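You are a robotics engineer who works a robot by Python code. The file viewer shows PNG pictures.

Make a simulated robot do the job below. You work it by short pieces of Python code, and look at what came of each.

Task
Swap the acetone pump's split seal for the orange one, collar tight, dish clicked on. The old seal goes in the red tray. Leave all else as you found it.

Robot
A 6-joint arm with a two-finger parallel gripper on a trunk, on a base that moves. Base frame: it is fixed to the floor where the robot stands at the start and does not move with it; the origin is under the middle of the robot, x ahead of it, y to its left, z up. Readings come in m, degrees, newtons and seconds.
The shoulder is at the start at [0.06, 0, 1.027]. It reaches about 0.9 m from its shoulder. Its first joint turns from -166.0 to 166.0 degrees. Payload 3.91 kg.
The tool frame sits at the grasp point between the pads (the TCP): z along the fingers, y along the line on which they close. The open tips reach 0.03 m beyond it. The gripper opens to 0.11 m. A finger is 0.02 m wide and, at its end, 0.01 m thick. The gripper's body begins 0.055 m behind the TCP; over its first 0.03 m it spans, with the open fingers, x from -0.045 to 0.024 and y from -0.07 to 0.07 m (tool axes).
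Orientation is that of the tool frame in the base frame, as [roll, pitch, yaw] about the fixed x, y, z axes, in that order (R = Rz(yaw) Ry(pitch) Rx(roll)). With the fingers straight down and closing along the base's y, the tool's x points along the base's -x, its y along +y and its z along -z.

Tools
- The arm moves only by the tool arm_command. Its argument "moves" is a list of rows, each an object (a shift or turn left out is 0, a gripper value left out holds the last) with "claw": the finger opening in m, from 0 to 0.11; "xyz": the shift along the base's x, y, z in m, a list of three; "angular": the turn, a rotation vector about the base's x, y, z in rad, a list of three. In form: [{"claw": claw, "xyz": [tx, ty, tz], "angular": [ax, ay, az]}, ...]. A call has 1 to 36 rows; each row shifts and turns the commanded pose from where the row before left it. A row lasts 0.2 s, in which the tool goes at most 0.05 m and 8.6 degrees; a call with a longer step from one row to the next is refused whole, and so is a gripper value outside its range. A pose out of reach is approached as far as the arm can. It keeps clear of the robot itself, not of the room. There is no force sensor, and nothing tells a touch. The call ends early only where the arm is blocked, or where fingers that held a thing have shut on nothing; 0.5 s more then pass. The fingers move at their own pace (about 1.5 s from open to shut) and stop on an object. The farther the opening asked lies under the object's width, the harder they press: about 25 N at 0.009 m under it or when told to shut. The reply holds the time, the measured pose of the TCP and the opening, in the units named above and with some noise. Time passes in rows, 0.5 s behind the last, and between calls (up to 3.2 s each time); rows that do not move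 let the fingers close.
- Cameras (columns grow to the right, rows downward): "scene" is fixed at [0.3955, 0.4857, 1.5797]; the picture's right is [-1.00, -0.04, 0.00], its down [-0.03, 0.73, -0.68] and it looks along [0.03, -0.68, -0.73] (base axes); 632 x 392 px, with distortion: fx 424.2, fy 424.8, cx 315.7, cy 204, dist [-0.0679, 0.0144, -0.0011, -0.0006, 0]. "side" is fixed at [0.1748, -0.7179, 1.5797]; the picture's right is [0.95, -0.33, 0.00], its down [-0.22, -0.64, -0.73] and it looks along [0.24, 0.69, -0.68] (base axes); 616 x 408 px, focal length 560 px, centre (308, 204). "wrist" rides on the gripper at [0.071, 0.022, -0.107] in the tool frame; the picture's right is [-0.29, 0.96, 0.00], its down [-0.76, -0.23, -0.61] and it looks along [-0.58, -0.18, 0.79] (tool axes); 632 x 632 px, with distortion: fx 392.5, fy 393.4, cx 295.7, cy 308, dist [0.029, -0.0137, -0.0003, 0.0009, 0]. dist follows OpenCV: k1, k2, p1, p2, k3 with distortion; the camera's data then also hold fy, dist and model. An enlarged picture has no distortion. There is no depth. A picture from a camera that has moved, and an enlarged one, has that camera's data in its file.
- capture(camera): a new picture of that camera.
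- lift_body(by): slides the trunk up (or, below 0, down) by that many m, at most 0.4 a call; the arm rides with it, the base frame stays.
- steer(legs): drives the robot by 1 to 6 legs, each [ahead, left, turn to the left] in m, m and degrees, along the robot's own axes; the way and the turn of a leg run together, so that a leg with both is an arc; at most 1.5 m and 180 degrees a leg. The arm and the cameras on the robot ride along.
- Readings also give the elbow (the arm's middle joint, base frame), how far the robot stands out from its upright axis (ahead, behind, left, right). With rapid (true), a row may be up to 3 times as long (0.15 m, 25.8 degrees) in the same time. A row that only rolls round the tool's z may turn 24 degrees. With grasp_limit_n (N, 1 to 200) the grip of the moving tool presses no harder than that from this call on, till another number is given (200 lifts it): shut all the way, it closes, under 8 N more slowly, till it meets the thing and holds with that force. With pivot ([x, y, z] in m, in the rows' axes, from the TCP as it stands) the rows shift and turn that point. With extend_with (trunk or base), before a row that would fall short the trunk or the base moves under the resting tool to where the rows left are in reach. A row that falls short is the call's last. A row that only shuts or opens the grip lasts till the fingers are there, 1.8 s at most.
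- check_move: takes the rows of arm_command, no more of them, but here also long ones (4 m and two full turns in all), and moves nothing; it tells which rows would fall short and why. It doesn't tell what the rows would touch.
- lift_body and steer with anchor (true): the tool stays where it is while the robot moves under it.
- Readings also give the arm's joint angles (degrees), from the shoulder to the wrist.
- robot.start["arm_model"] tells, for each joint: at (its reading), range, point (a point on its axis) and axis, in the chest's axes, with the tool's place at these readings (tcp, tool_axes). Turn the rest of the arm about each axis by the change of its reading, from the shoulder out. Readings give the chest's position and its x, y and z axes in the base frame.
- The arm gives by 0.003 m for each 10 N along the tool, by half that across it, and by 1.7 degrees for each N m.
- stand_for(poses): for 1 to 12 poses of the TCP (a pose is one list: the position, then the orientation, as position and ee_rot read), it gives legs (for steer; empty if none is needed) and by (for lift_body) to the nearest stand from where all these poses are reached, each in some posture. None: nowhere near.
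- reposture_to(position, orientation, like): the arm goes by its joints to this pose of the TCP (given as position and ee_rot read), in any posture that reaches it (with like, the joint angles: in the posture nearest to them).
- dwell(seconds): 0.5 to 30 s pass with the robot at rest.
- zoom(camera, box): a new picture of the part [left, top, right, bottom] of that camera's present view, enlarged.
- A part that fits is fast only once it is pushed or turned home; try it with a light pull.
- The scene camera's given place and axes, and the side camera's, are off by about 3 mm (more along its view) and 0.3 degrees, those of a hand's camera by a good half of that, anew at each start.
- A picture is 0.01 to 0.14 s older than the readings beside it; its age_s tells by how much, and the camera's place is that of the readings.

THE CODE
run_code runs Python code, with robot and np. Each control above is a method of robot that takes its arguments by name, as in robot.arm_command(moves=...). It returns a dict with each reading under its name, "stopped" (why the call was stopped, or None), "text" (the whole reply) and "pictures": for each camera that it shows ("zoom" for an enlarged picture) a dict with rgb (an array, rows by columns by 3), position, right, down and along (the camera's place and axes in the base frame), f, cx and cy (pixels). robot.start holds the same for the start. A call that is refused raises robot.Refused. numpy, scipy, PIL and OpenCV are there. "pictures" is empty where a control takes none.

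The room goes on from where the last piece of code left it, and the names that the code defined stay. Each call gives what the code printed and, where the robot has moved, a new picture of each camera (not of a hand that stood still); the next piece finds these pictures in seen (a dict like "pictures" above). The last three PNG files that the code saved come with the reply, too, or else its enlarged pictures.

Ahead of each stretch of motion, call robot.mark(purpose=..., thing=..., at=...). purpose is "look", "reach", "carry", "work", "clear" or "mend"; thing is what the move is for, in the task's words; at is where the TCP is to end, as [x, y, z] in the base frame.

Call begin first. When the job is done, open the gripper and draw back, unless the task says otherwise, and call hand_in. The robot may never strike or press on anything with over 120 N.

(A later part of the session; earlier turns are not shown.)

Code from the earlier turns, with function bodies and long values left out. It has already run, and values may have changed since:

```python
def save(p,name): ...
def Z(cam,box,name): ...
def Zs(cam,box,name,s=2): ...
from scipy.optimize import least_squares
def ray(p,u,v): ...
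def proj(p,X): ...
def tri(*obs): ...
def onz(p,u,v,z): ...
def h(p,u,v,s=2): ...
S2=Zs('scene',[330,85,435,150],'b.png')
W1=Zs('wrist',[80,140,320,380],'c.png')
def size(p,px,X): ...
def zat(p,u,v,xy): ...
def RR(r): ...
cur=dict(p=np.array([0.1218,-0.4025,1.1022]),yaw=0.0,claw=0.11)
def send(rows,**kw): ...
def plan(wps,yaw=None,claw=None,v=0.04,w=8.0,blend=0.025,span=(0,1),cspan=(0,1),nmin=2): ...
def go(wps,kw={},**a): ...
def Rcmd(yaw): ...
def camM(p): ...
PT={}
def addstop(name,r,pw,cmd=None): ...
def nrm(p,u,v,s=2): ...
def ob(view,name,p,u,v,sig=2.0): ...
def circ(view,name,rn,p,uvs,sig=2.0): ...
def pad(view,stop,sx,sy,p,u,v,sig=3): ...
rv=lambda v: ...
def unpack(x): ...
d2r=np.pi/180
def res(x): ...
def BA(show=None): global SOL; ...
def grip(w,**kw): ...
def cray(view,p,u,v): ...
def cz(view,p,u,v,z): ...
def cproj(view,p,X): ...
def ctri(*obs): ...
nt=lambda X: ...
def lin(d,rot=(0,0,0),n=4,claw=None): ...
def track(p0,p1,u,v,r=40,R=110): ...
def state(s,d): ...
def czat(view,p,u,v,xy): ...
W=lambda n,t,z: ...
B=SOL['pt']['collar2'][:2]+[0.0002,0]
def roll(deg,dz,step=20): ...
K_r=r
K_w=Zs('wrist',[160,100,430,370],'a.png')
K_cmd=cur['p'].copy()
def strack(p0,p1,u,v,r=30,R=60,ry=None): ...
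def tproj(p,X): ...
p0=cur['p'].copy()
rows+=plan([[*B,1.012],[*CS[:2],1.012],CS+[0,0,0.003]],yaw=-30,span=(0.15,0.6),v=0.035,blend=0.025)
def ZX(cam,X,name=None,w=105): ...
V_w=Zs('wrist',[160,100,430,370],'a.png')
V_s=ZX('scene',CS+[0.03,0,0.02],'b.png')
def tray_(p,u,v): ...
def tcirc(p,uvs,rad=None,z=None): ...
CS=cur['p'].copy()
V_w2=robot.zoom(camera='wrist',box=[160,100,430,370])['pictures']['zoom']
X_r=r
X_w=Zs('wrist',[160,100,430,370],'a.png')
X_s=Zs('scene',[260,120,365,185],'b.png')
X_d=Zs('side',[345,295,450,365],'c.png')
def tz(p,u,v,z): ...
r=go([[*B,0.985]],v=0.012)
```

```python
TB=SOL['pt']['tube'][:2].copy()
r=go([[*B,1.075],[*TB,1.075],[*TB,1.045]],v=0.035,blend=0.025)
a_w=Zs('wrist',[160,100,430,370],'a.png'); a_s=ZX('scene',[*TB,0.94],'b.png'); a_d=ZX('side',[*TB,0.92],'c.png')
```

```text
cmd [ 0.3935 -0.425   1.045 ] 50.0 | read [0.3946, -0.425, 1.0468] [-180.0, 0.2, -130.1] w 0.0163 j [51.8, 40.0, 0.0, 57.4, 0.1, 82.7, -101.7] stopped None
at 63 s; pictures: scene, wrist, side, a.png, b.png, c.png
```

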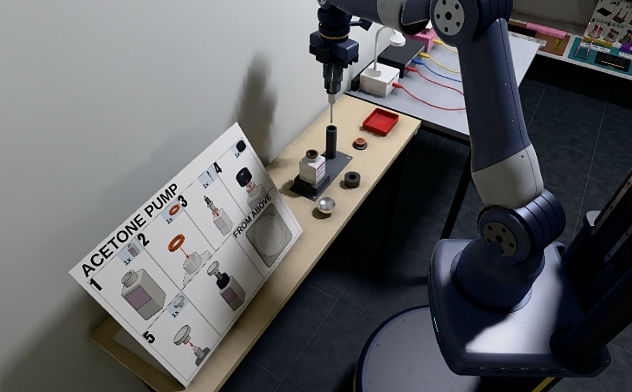

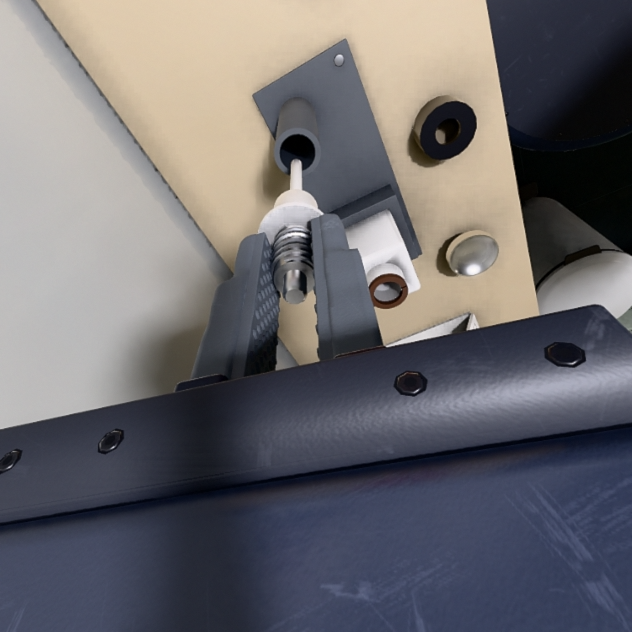

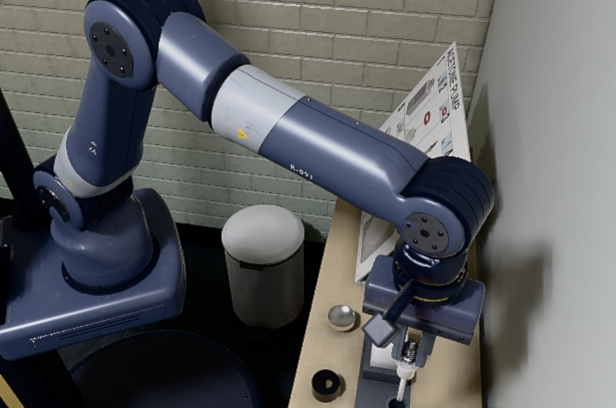

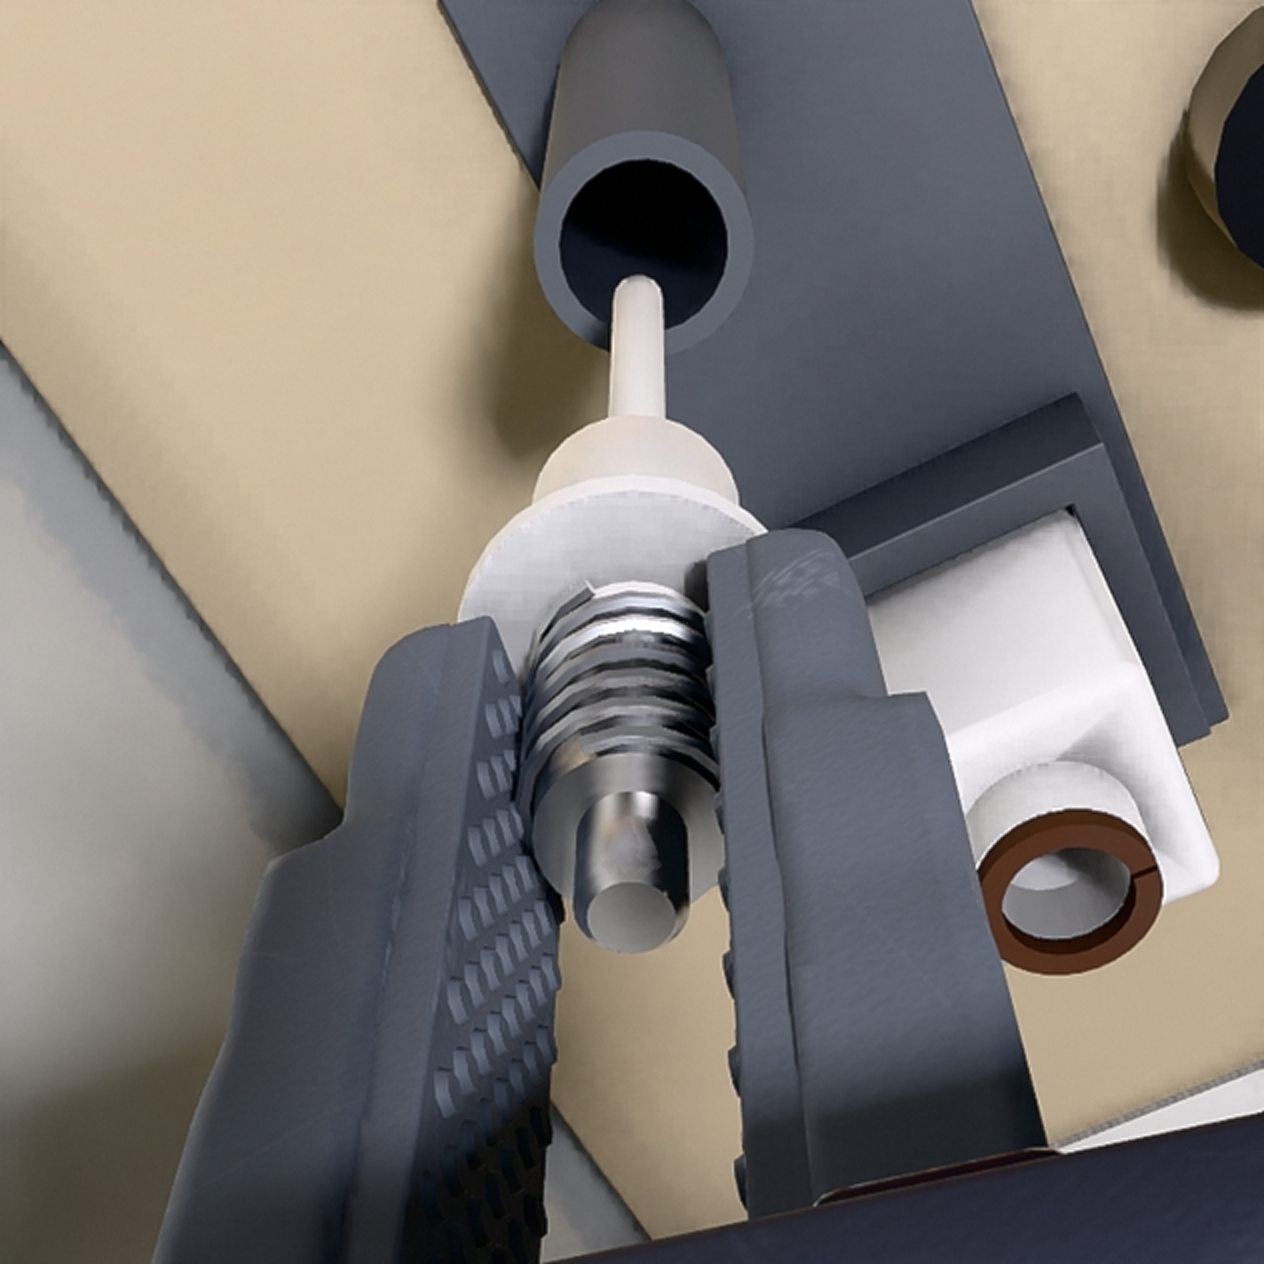

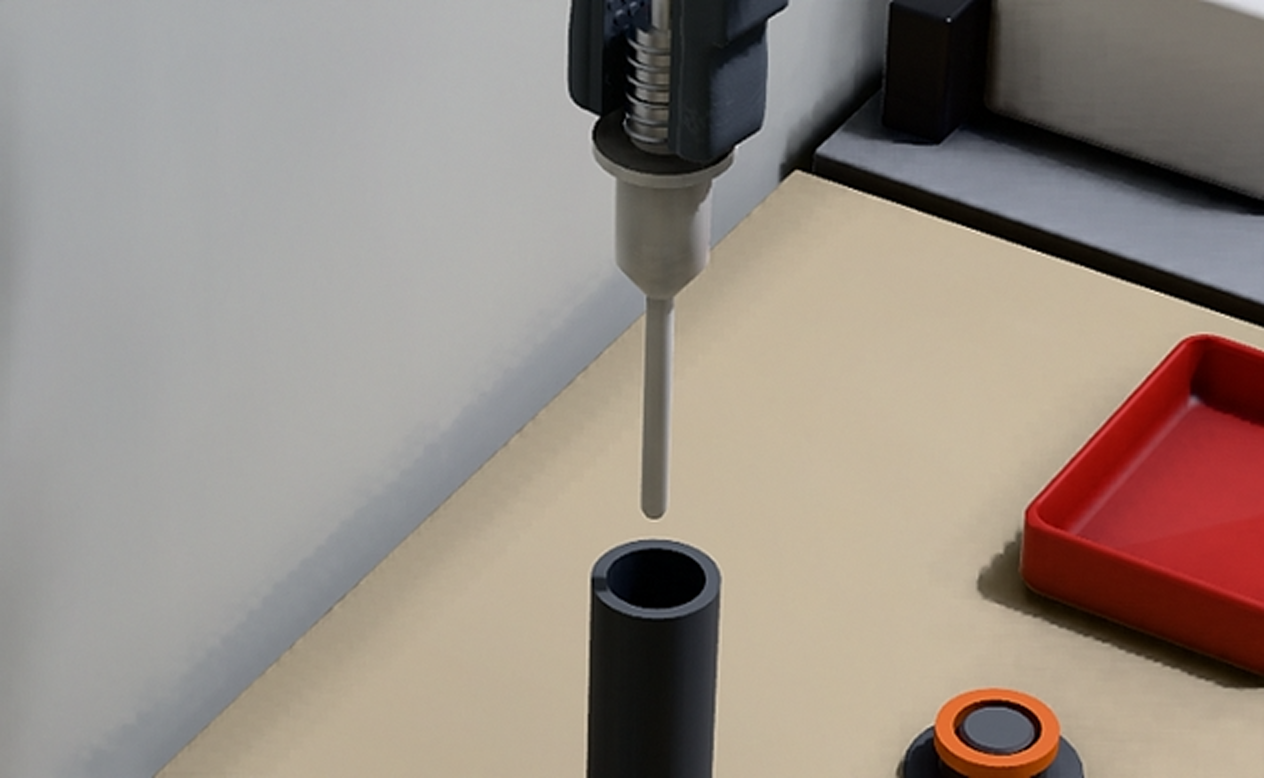

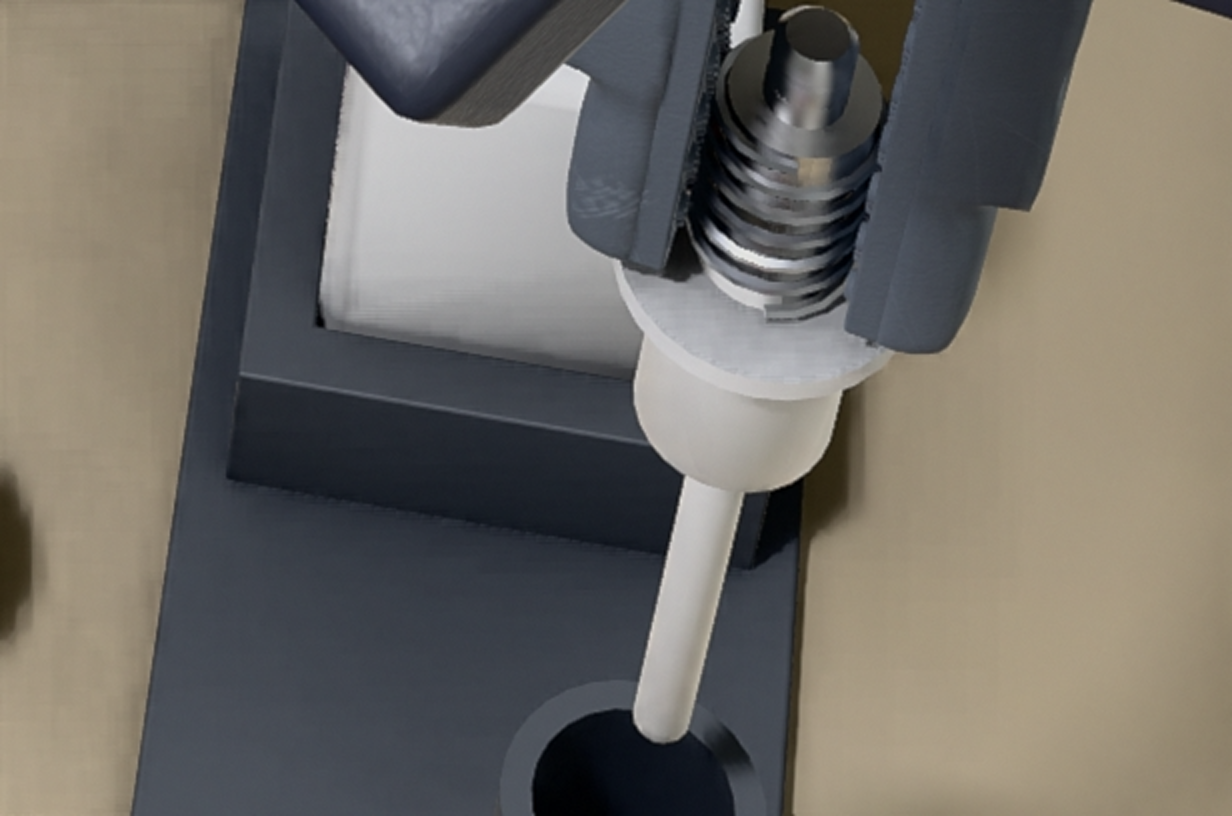

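```python
print('tip',ctri(('scene',a_s,654,510),('side',a_d,662,718)),'flange',ctri(('scene',a_s,664,143),('side',a_d,770,256)))
r=go([[*(TB+[-0.0005,0]),0.975]],v=0.03) if False else send(lin([-0.0005,0,-0.067],n=4)+lin([0,0,-0.0405],n=6))
b_s=ZX('scene',[*TB,0.91]); TBc=cur['p'].copy()
robot.mark(purpose='clear',thing='pump',at=[*TB,0.99])
r=grip(0.046)
robot.mark(purpose='reach',thing='old split seal',at=[*B,0.9322])
r=go([[*TBc[:2],0.995],[*B,0.995],[*B,0.937]],v=0.035,blend=0.025)
c_r=r;c_w=Zs('wrist',[200,130,400,330],'a.png'); c_s=Zs('scene',[260,120,365,185],'b.png'); c_d=Zs('side',[345,295,450,365],'c.png')
```

```text
tip (array([ 0.3944, -0.4254,  0.9173]), [0.0, 0.0]) flange (array([ 0.3948, -0.4257,  1.0093]), [0.0, 0.0])
cmd [ 0.393  -0.425   0.9375] 50.0 | read [0.3932, -0.4232, 0.9385] [179.9, 0.2, -130.1] w 0.0163 j [51.9, 45.9, 0.0, 66.9, 0.1, 67.2, -101.8] stopped None
cmd [ 0.393  -0.425   0.9375] 50.0 | read [0.3936, -0.4227, 0.939] [179.9, 0.2, -130.1] w 0.046 j [51.8, 45.9, 0.0, 66.8, 0.1, 67.3, -101.7] stopped None
cmd [ 0.44   -0.3129  0.937 ] 50.0 | read [0.4399, -0.314, 0.9374] [179.9, 0.1, -130.2] w 0.046 j [39.5, 39.6, 0.0, 78.2, 0.1, 62.3, -89.4] stopped None
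at 68 s; pictures: scene, wrist, side, a.png, b.png, c.png
```

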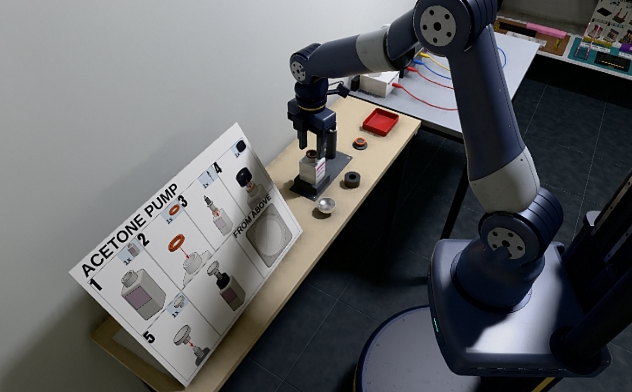

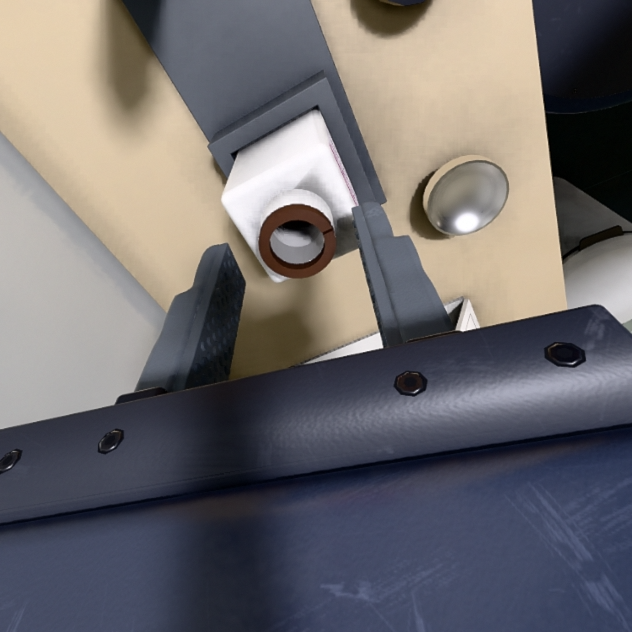

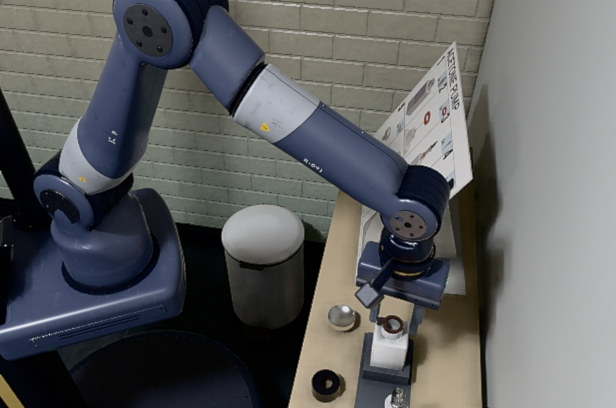

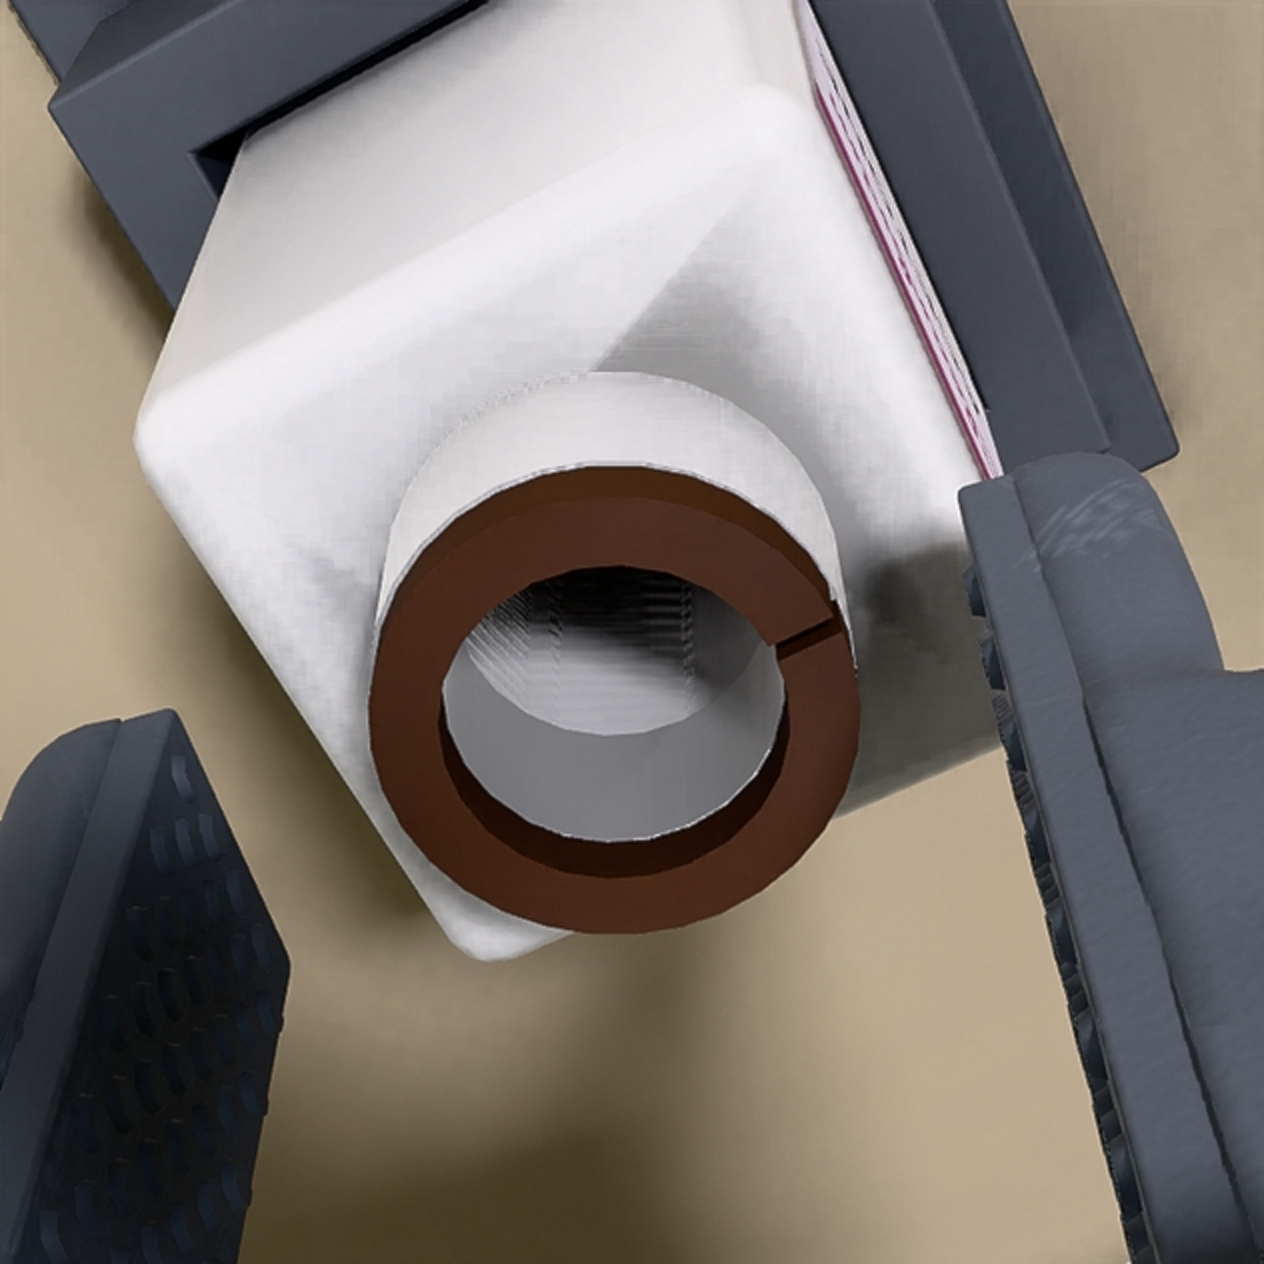

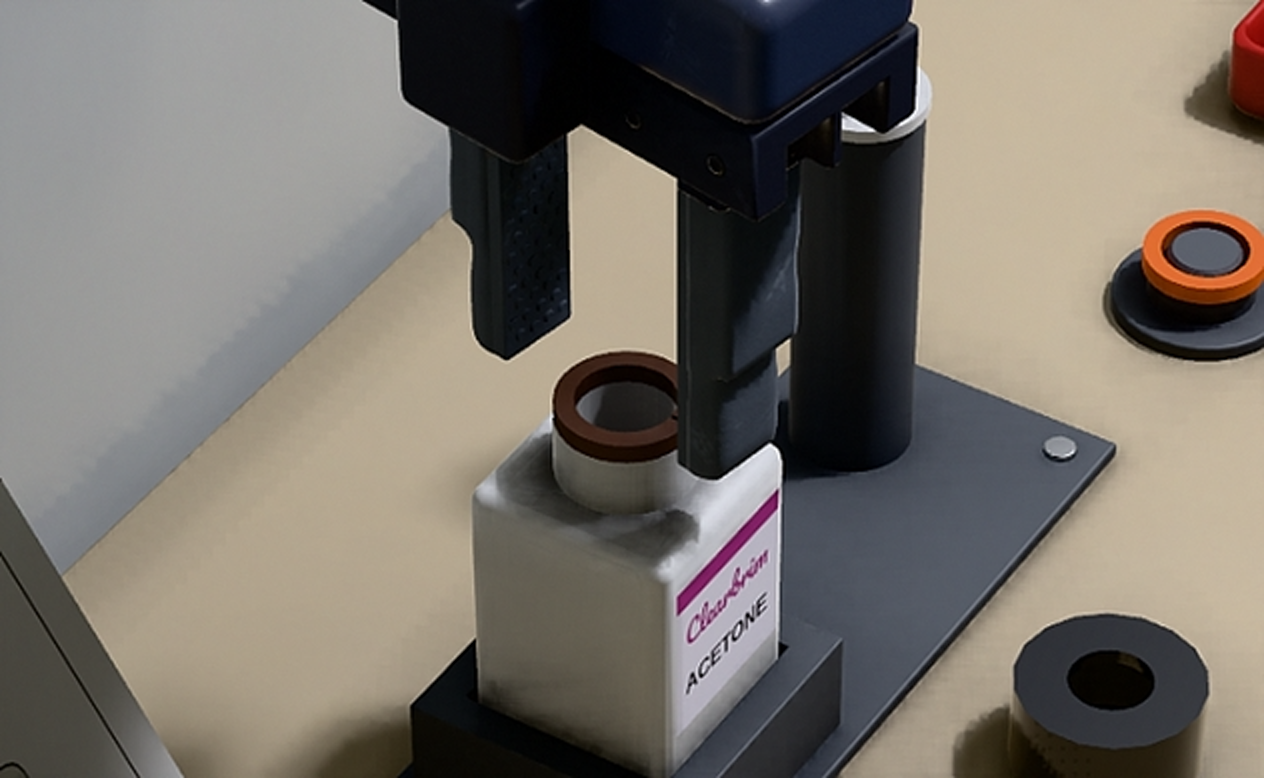

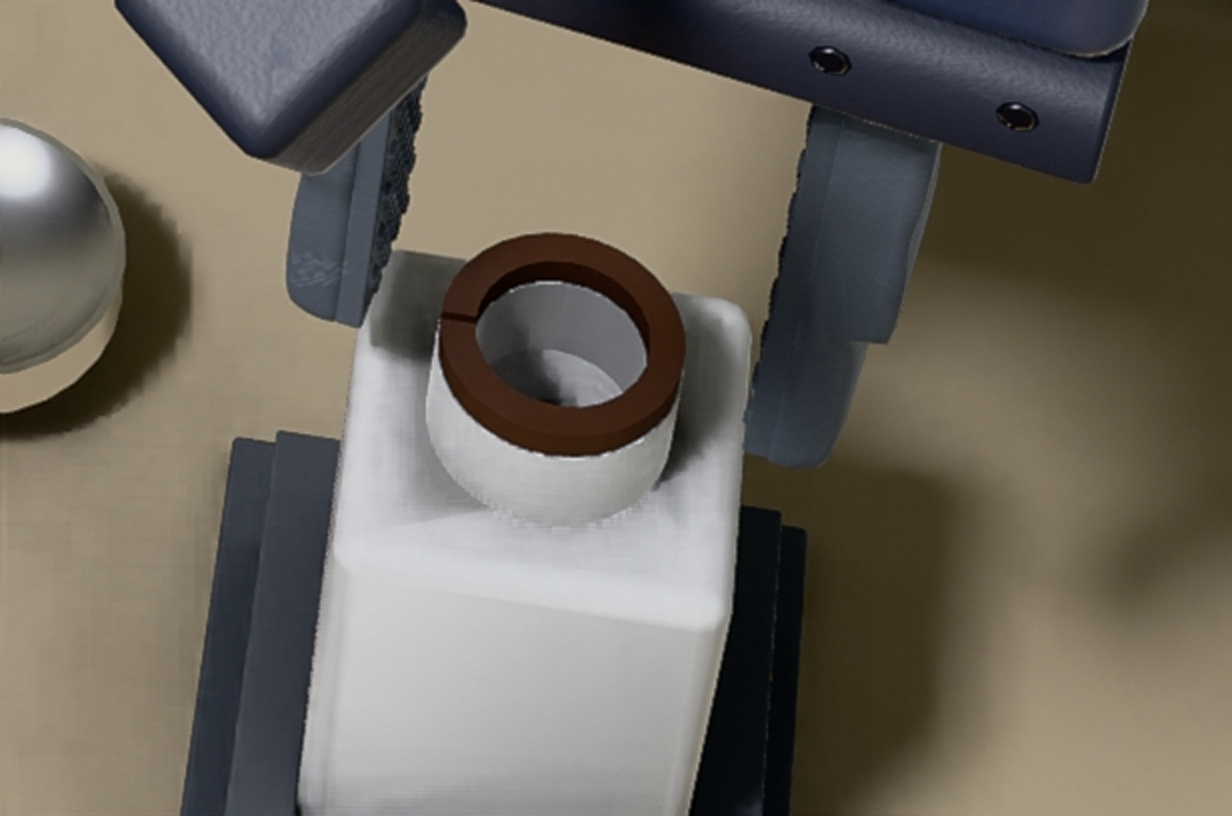

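```python
def toolpose(r,pads=(),wpts=()):
    R0_=RR(r); p0=np.array(r['position']); w=r['grip_width']
    def f(x):
        p=p0+x[:3];R=rv(x[3:])@R0_;out=[x[:3]/0.001,x[3:]/(0.08*d2r)]
        for view,pic,sx,sy,u,v in pads:
            X=p+R@np.array([sx*SOL['pad'][0],sy*(w/2+SOL['pad'][1]),SOL['pad'][2]]);out.append((cproj(view,pic,X)[0]-[u,v])/2)
        for pic,X,u,v in wpts:
            X=SOL['pt'][X] if isinstance(X,str) else np.array(X); out.append((tproj(pic,R.T@(X-p))[0]-[u,v])/3)
        return np.concatenate(out)
    o=least_squares(f,np.zeros(6),x_scale=1e-3); p=p0+o.x[:3]; print('tool',p.round(4),'minus cmd',((p-cur['p'])*1e3).round(1),'maxres',np.abs(o.fun).max().round(1)); return p,rv(o.x[3:])@R0_
OS,e=ctri(('scene',c_s,626,399),('side',c_d,563,334));print('old seal top',OS,e)
p,R=toolpose(c_r,[('scene',c_s,-1,-1,507,360),('scene',c_s,1,-1,571,315),('side',c_d,1,1,361,327),('side',c_d,1,-1,744,450)],[(c_w,'k2',47,106),(c_w,'p3',1181,454)])
print('seal in tool',(R.T@(OS-p)*1e3).round(2))
sp=[(370,710),(385,780),(425,850),(500,908),(615,935),(720,913),(800,853),(845,785),(860,710),(615,497),(720,521),(500,527)]
print(tcirc(c_w,sp,z=(R.T@(OS-p))[2]))
print('pump in stand',ctri(('scene',seen['scene'],0,0),('side',seen['side'],0,0)) if False else '')
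print('tray',ctri(('scene',S2,668,556),('0',W1,762,584)),ctri(('scene',S2,822,366),('0',W1,289,494)),ctri(('scene',S2,393,458),('0',W1,722,861)))
e_s=Zs('scene',[330,10,460,140],'a.png')
```

```text
old seal top [ 0.4399 -0.3125  0.9062] [0.0, 0.0]
tool [ 0.4404 -0.3133  0.9383] minus cmd [ 0.4 -0.3  1.3] maxres 1.3
seal in tool [-0.2   0.8  32.11]
(array([-0.59,  0.63, 14.96]), 0.2)
pump in stand 
tray (array([ 0.2342, -0.5188,  0.8225]), [0.0001, 0.0001]) (array([ 0.1883, -0.6042,  0.8198]), [0.0, 0.0]) (array([ 0.3002, -0.5574,  0.821 ]), [0.0008, 0.0008])
at 68 s; pictures: a.png
```

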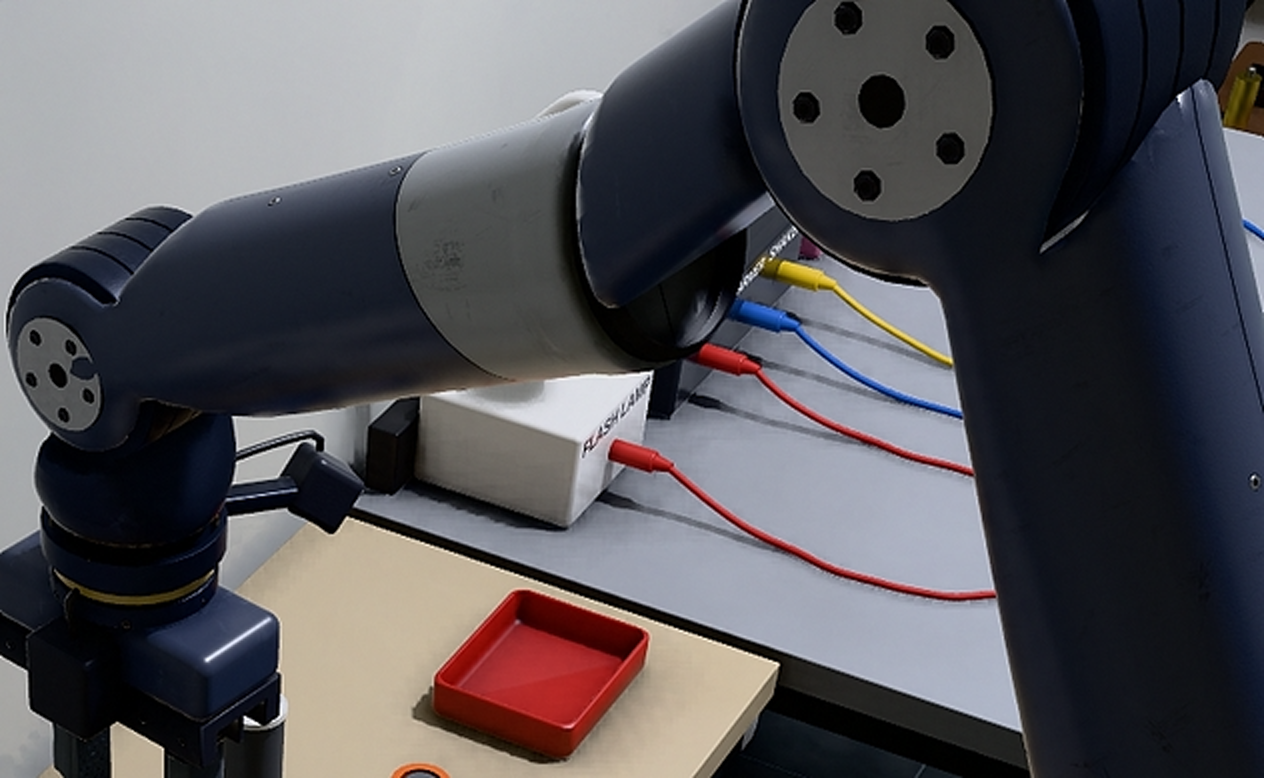

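```python
print('lamp corner',nt(cz('scene',e_s,566,528,0.80)),nt(cz('scene',e_s,566,528,0.76)),'tray',nt(np.array([.2442,-.5808,.8])))
r=send(lin([-0.0004,0.0006,-0.0052],n=2))
f_s=robot.zoom(camera='scene',box=[260,120,365,185])['pictures']['zoom']; f_d=robot.zoom(camera='side',box=[345,295,450,365])['pictures']['zoom']
ds=strack(c_s,f_s,520,325,36,40); dd=strack(c_d,f_d,805,440,36,50); print(ds,dd)
p,R=toolpose(r,[('scene',c_s,-1,-1,*(ds+[507,360])),('scene',c_s,1,-1,*(ds+[571,315])),('side',c_d,1,1,*(dd+[361,327])),('side',c_d,1,-1,*(dd+[744,450]))])
q=R.T@(OS-p)*1e3; print('seal in tool',q.round(2))
if 26.0<q[2]<27.7:
    r=grip(0.0); f_w=robot.zoom(camera='wrist',box=[200,130,400,330])['pictures']['zoom']; OSc=cur['p'].copy()
    TR=np.array([0.248,-0.574,0.8335])
    robot.mark(purpose='carry',thing='old split seal',at=TR.tolist())
    r=send(lin([0,0,0.010],n=3))
g_w=Zs('wrist',[200,130,400,330],'a.png'); g_s=Zs('scene',[260,120,365,185],'b.png'); g_d=Zs('side',[345,295,450,365],'c.png')
```

```text
lamp corner [  17.5 -472.3] [  40.6 -530.7] tray [ -36.4 -329. ]
cmd [ 0.4396 -0.3123  0.9318] 50.0 | read [0.44, -0.3113, 0.9317] [179.9, 0.1, -130.2] w 0.046 j [39.4, 39.9, 0.0, 78.8, 0.1, 61.4, -89.3] stopped None
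[ 3.2 27. ] [-15.9  23.2]
tool [ 0.4397 -0.312   0.9322] minus cmd [0.1 0.3 0.4] maxres 1.4
seal in tool [ 0.25 -0.52 25.96]
at 69 s; pictures: scene, wrist, side, a.png, b.png, c.png
```

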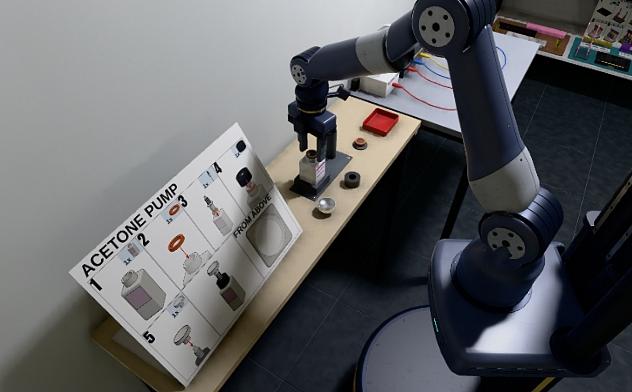

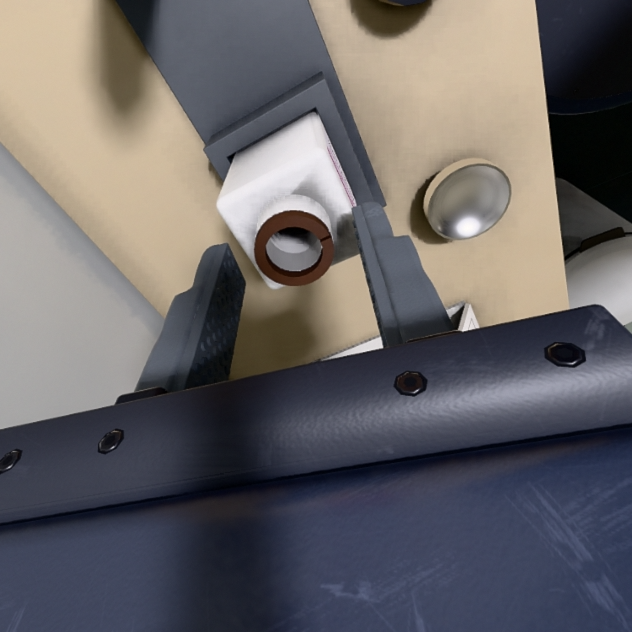

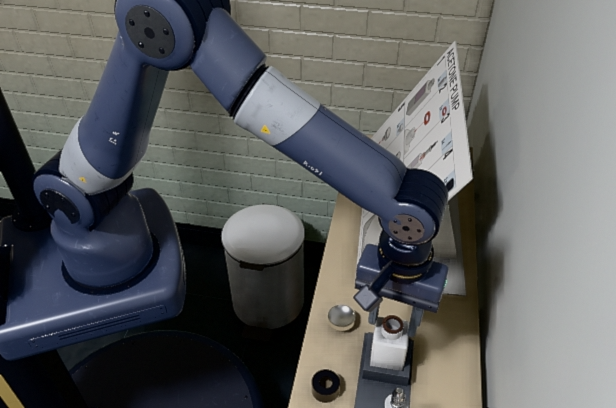

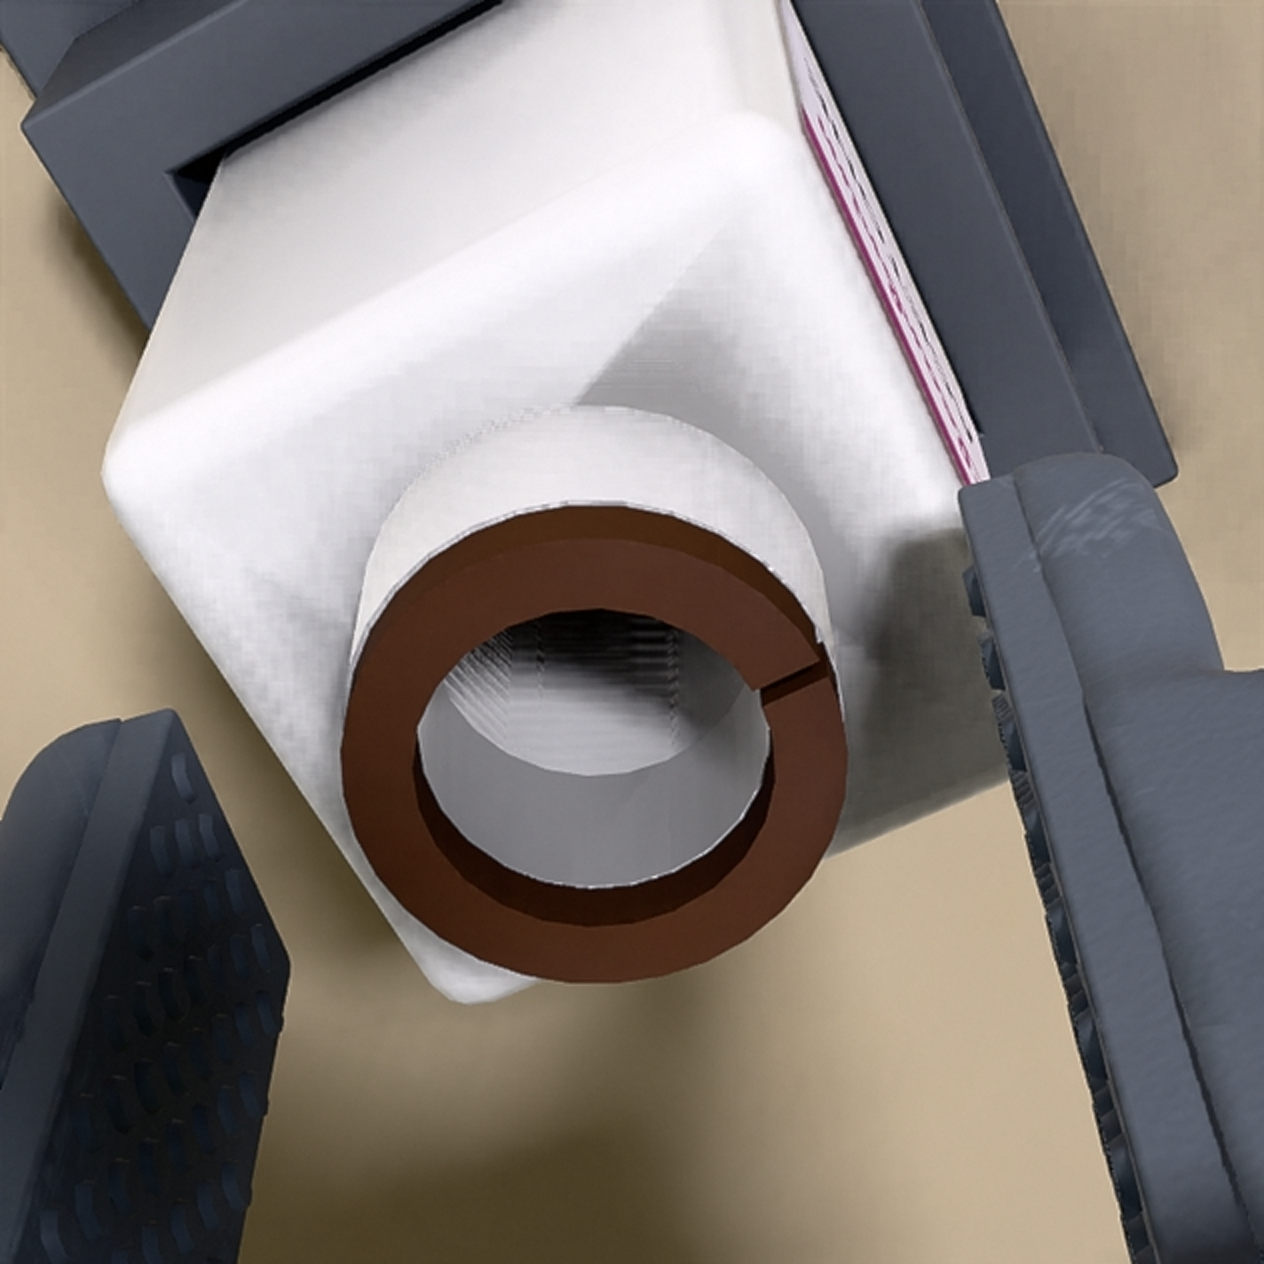

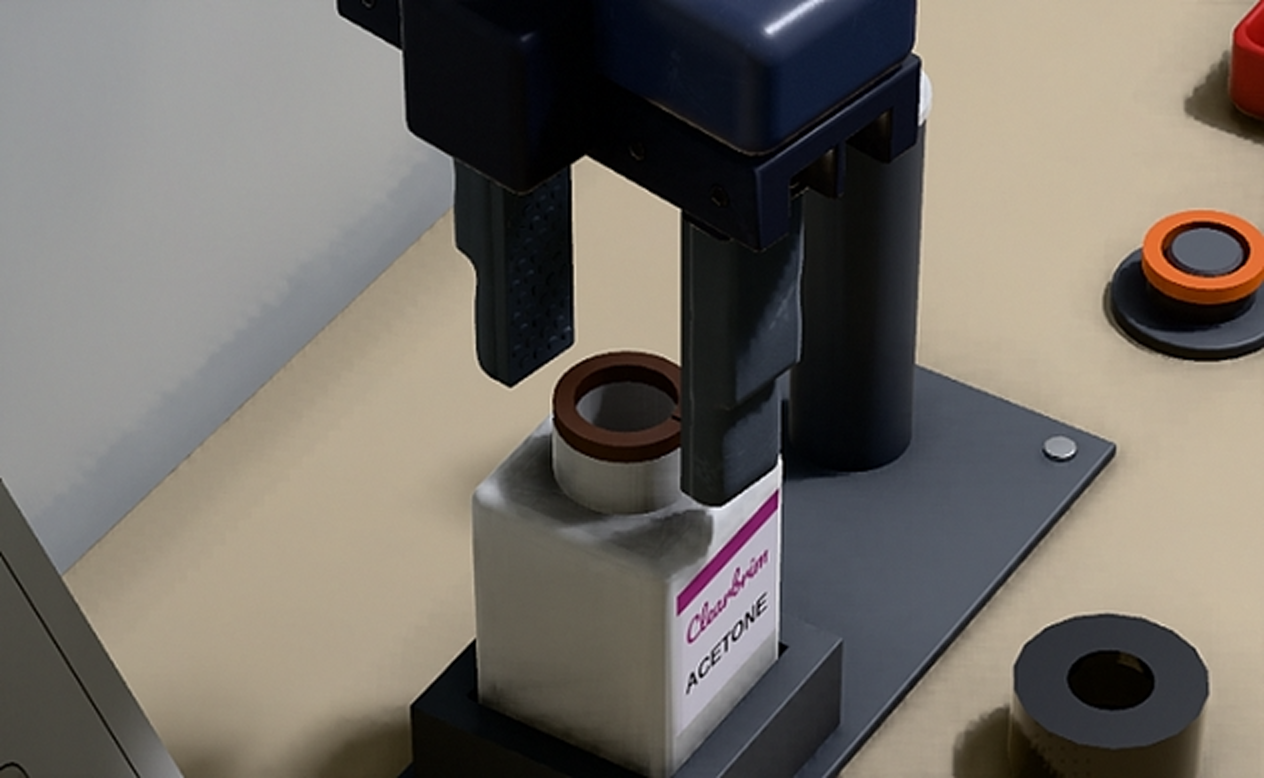

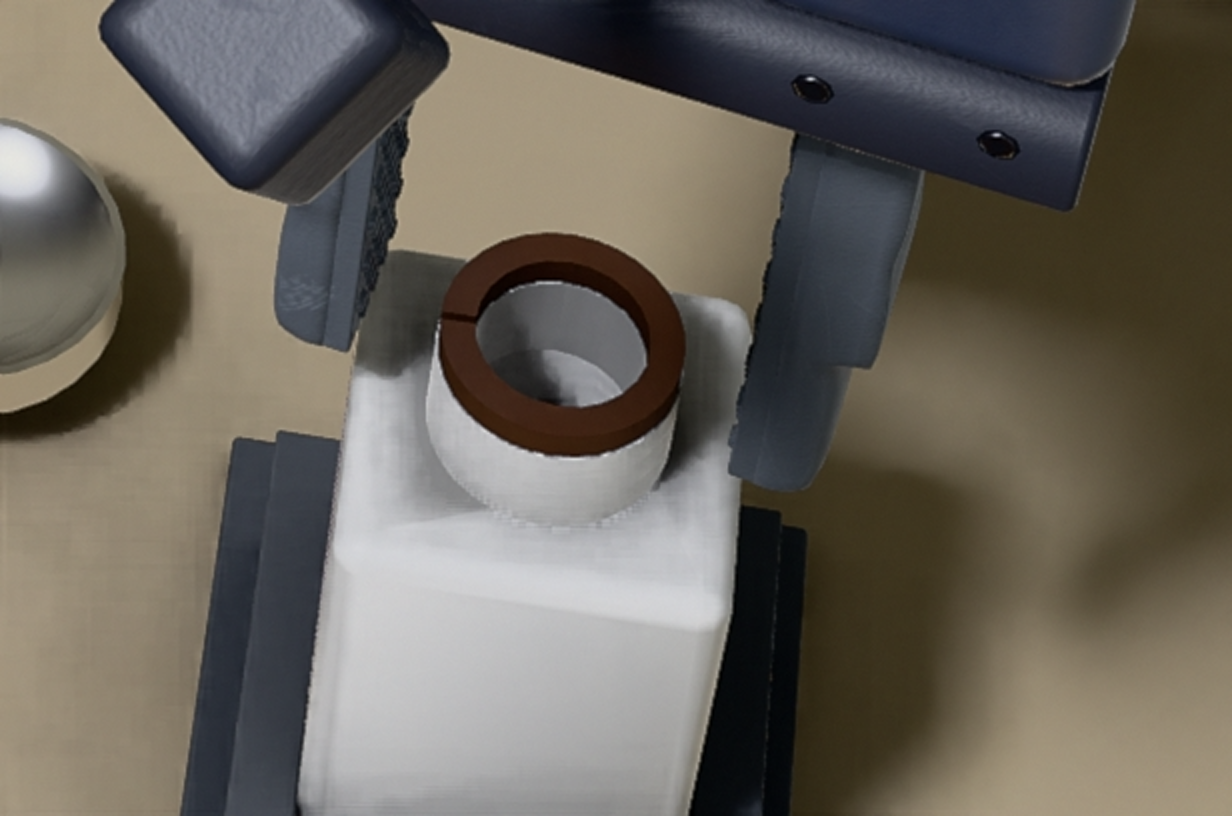

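```python
r=send([dict(xyz=[0,0,0.0013],claw=0.038),dict(claw=0.0)],grasp_limit_n=12); OSc=cur['p'].copy()
TR=np.array([0.248,-0.574,0.8335])
robot.mark(purpose='carry',thing='old split seal',at=TR.tolist())
r=send(lin([0,0,0.012],n=3))
g_w=Zs('wrist',[200,130,400,330],'a.png'); g_s=Zs('scene',[260,120,365,185],'b.png'); g_d=Zs('side',[345,295,450,365],'c.png')
```

```text
cmd [ 0.4396 -0.3123  0.9331] 50.0 | read [0.4403, -0.3114, 0.9338] [180.0, -0.3, -130.1] w 0.0287 j [39.2, 39.8, 0.0, 78.6, -0.3, 61.5, -89.0] stopped None
cmd [ 0.4396 -0.3123  0.9451] 50.0 | read [0.4418, -0.3121, 0.9466] [180.0, -0.3, -130.1] w 0.0287 j [39.2, 38.8, 0.0, 78.0, -0.4, 63.1, -88.9] stopped None
at 71 s; pictures: scene, wrist, side, a.png, b.png, c.png
```

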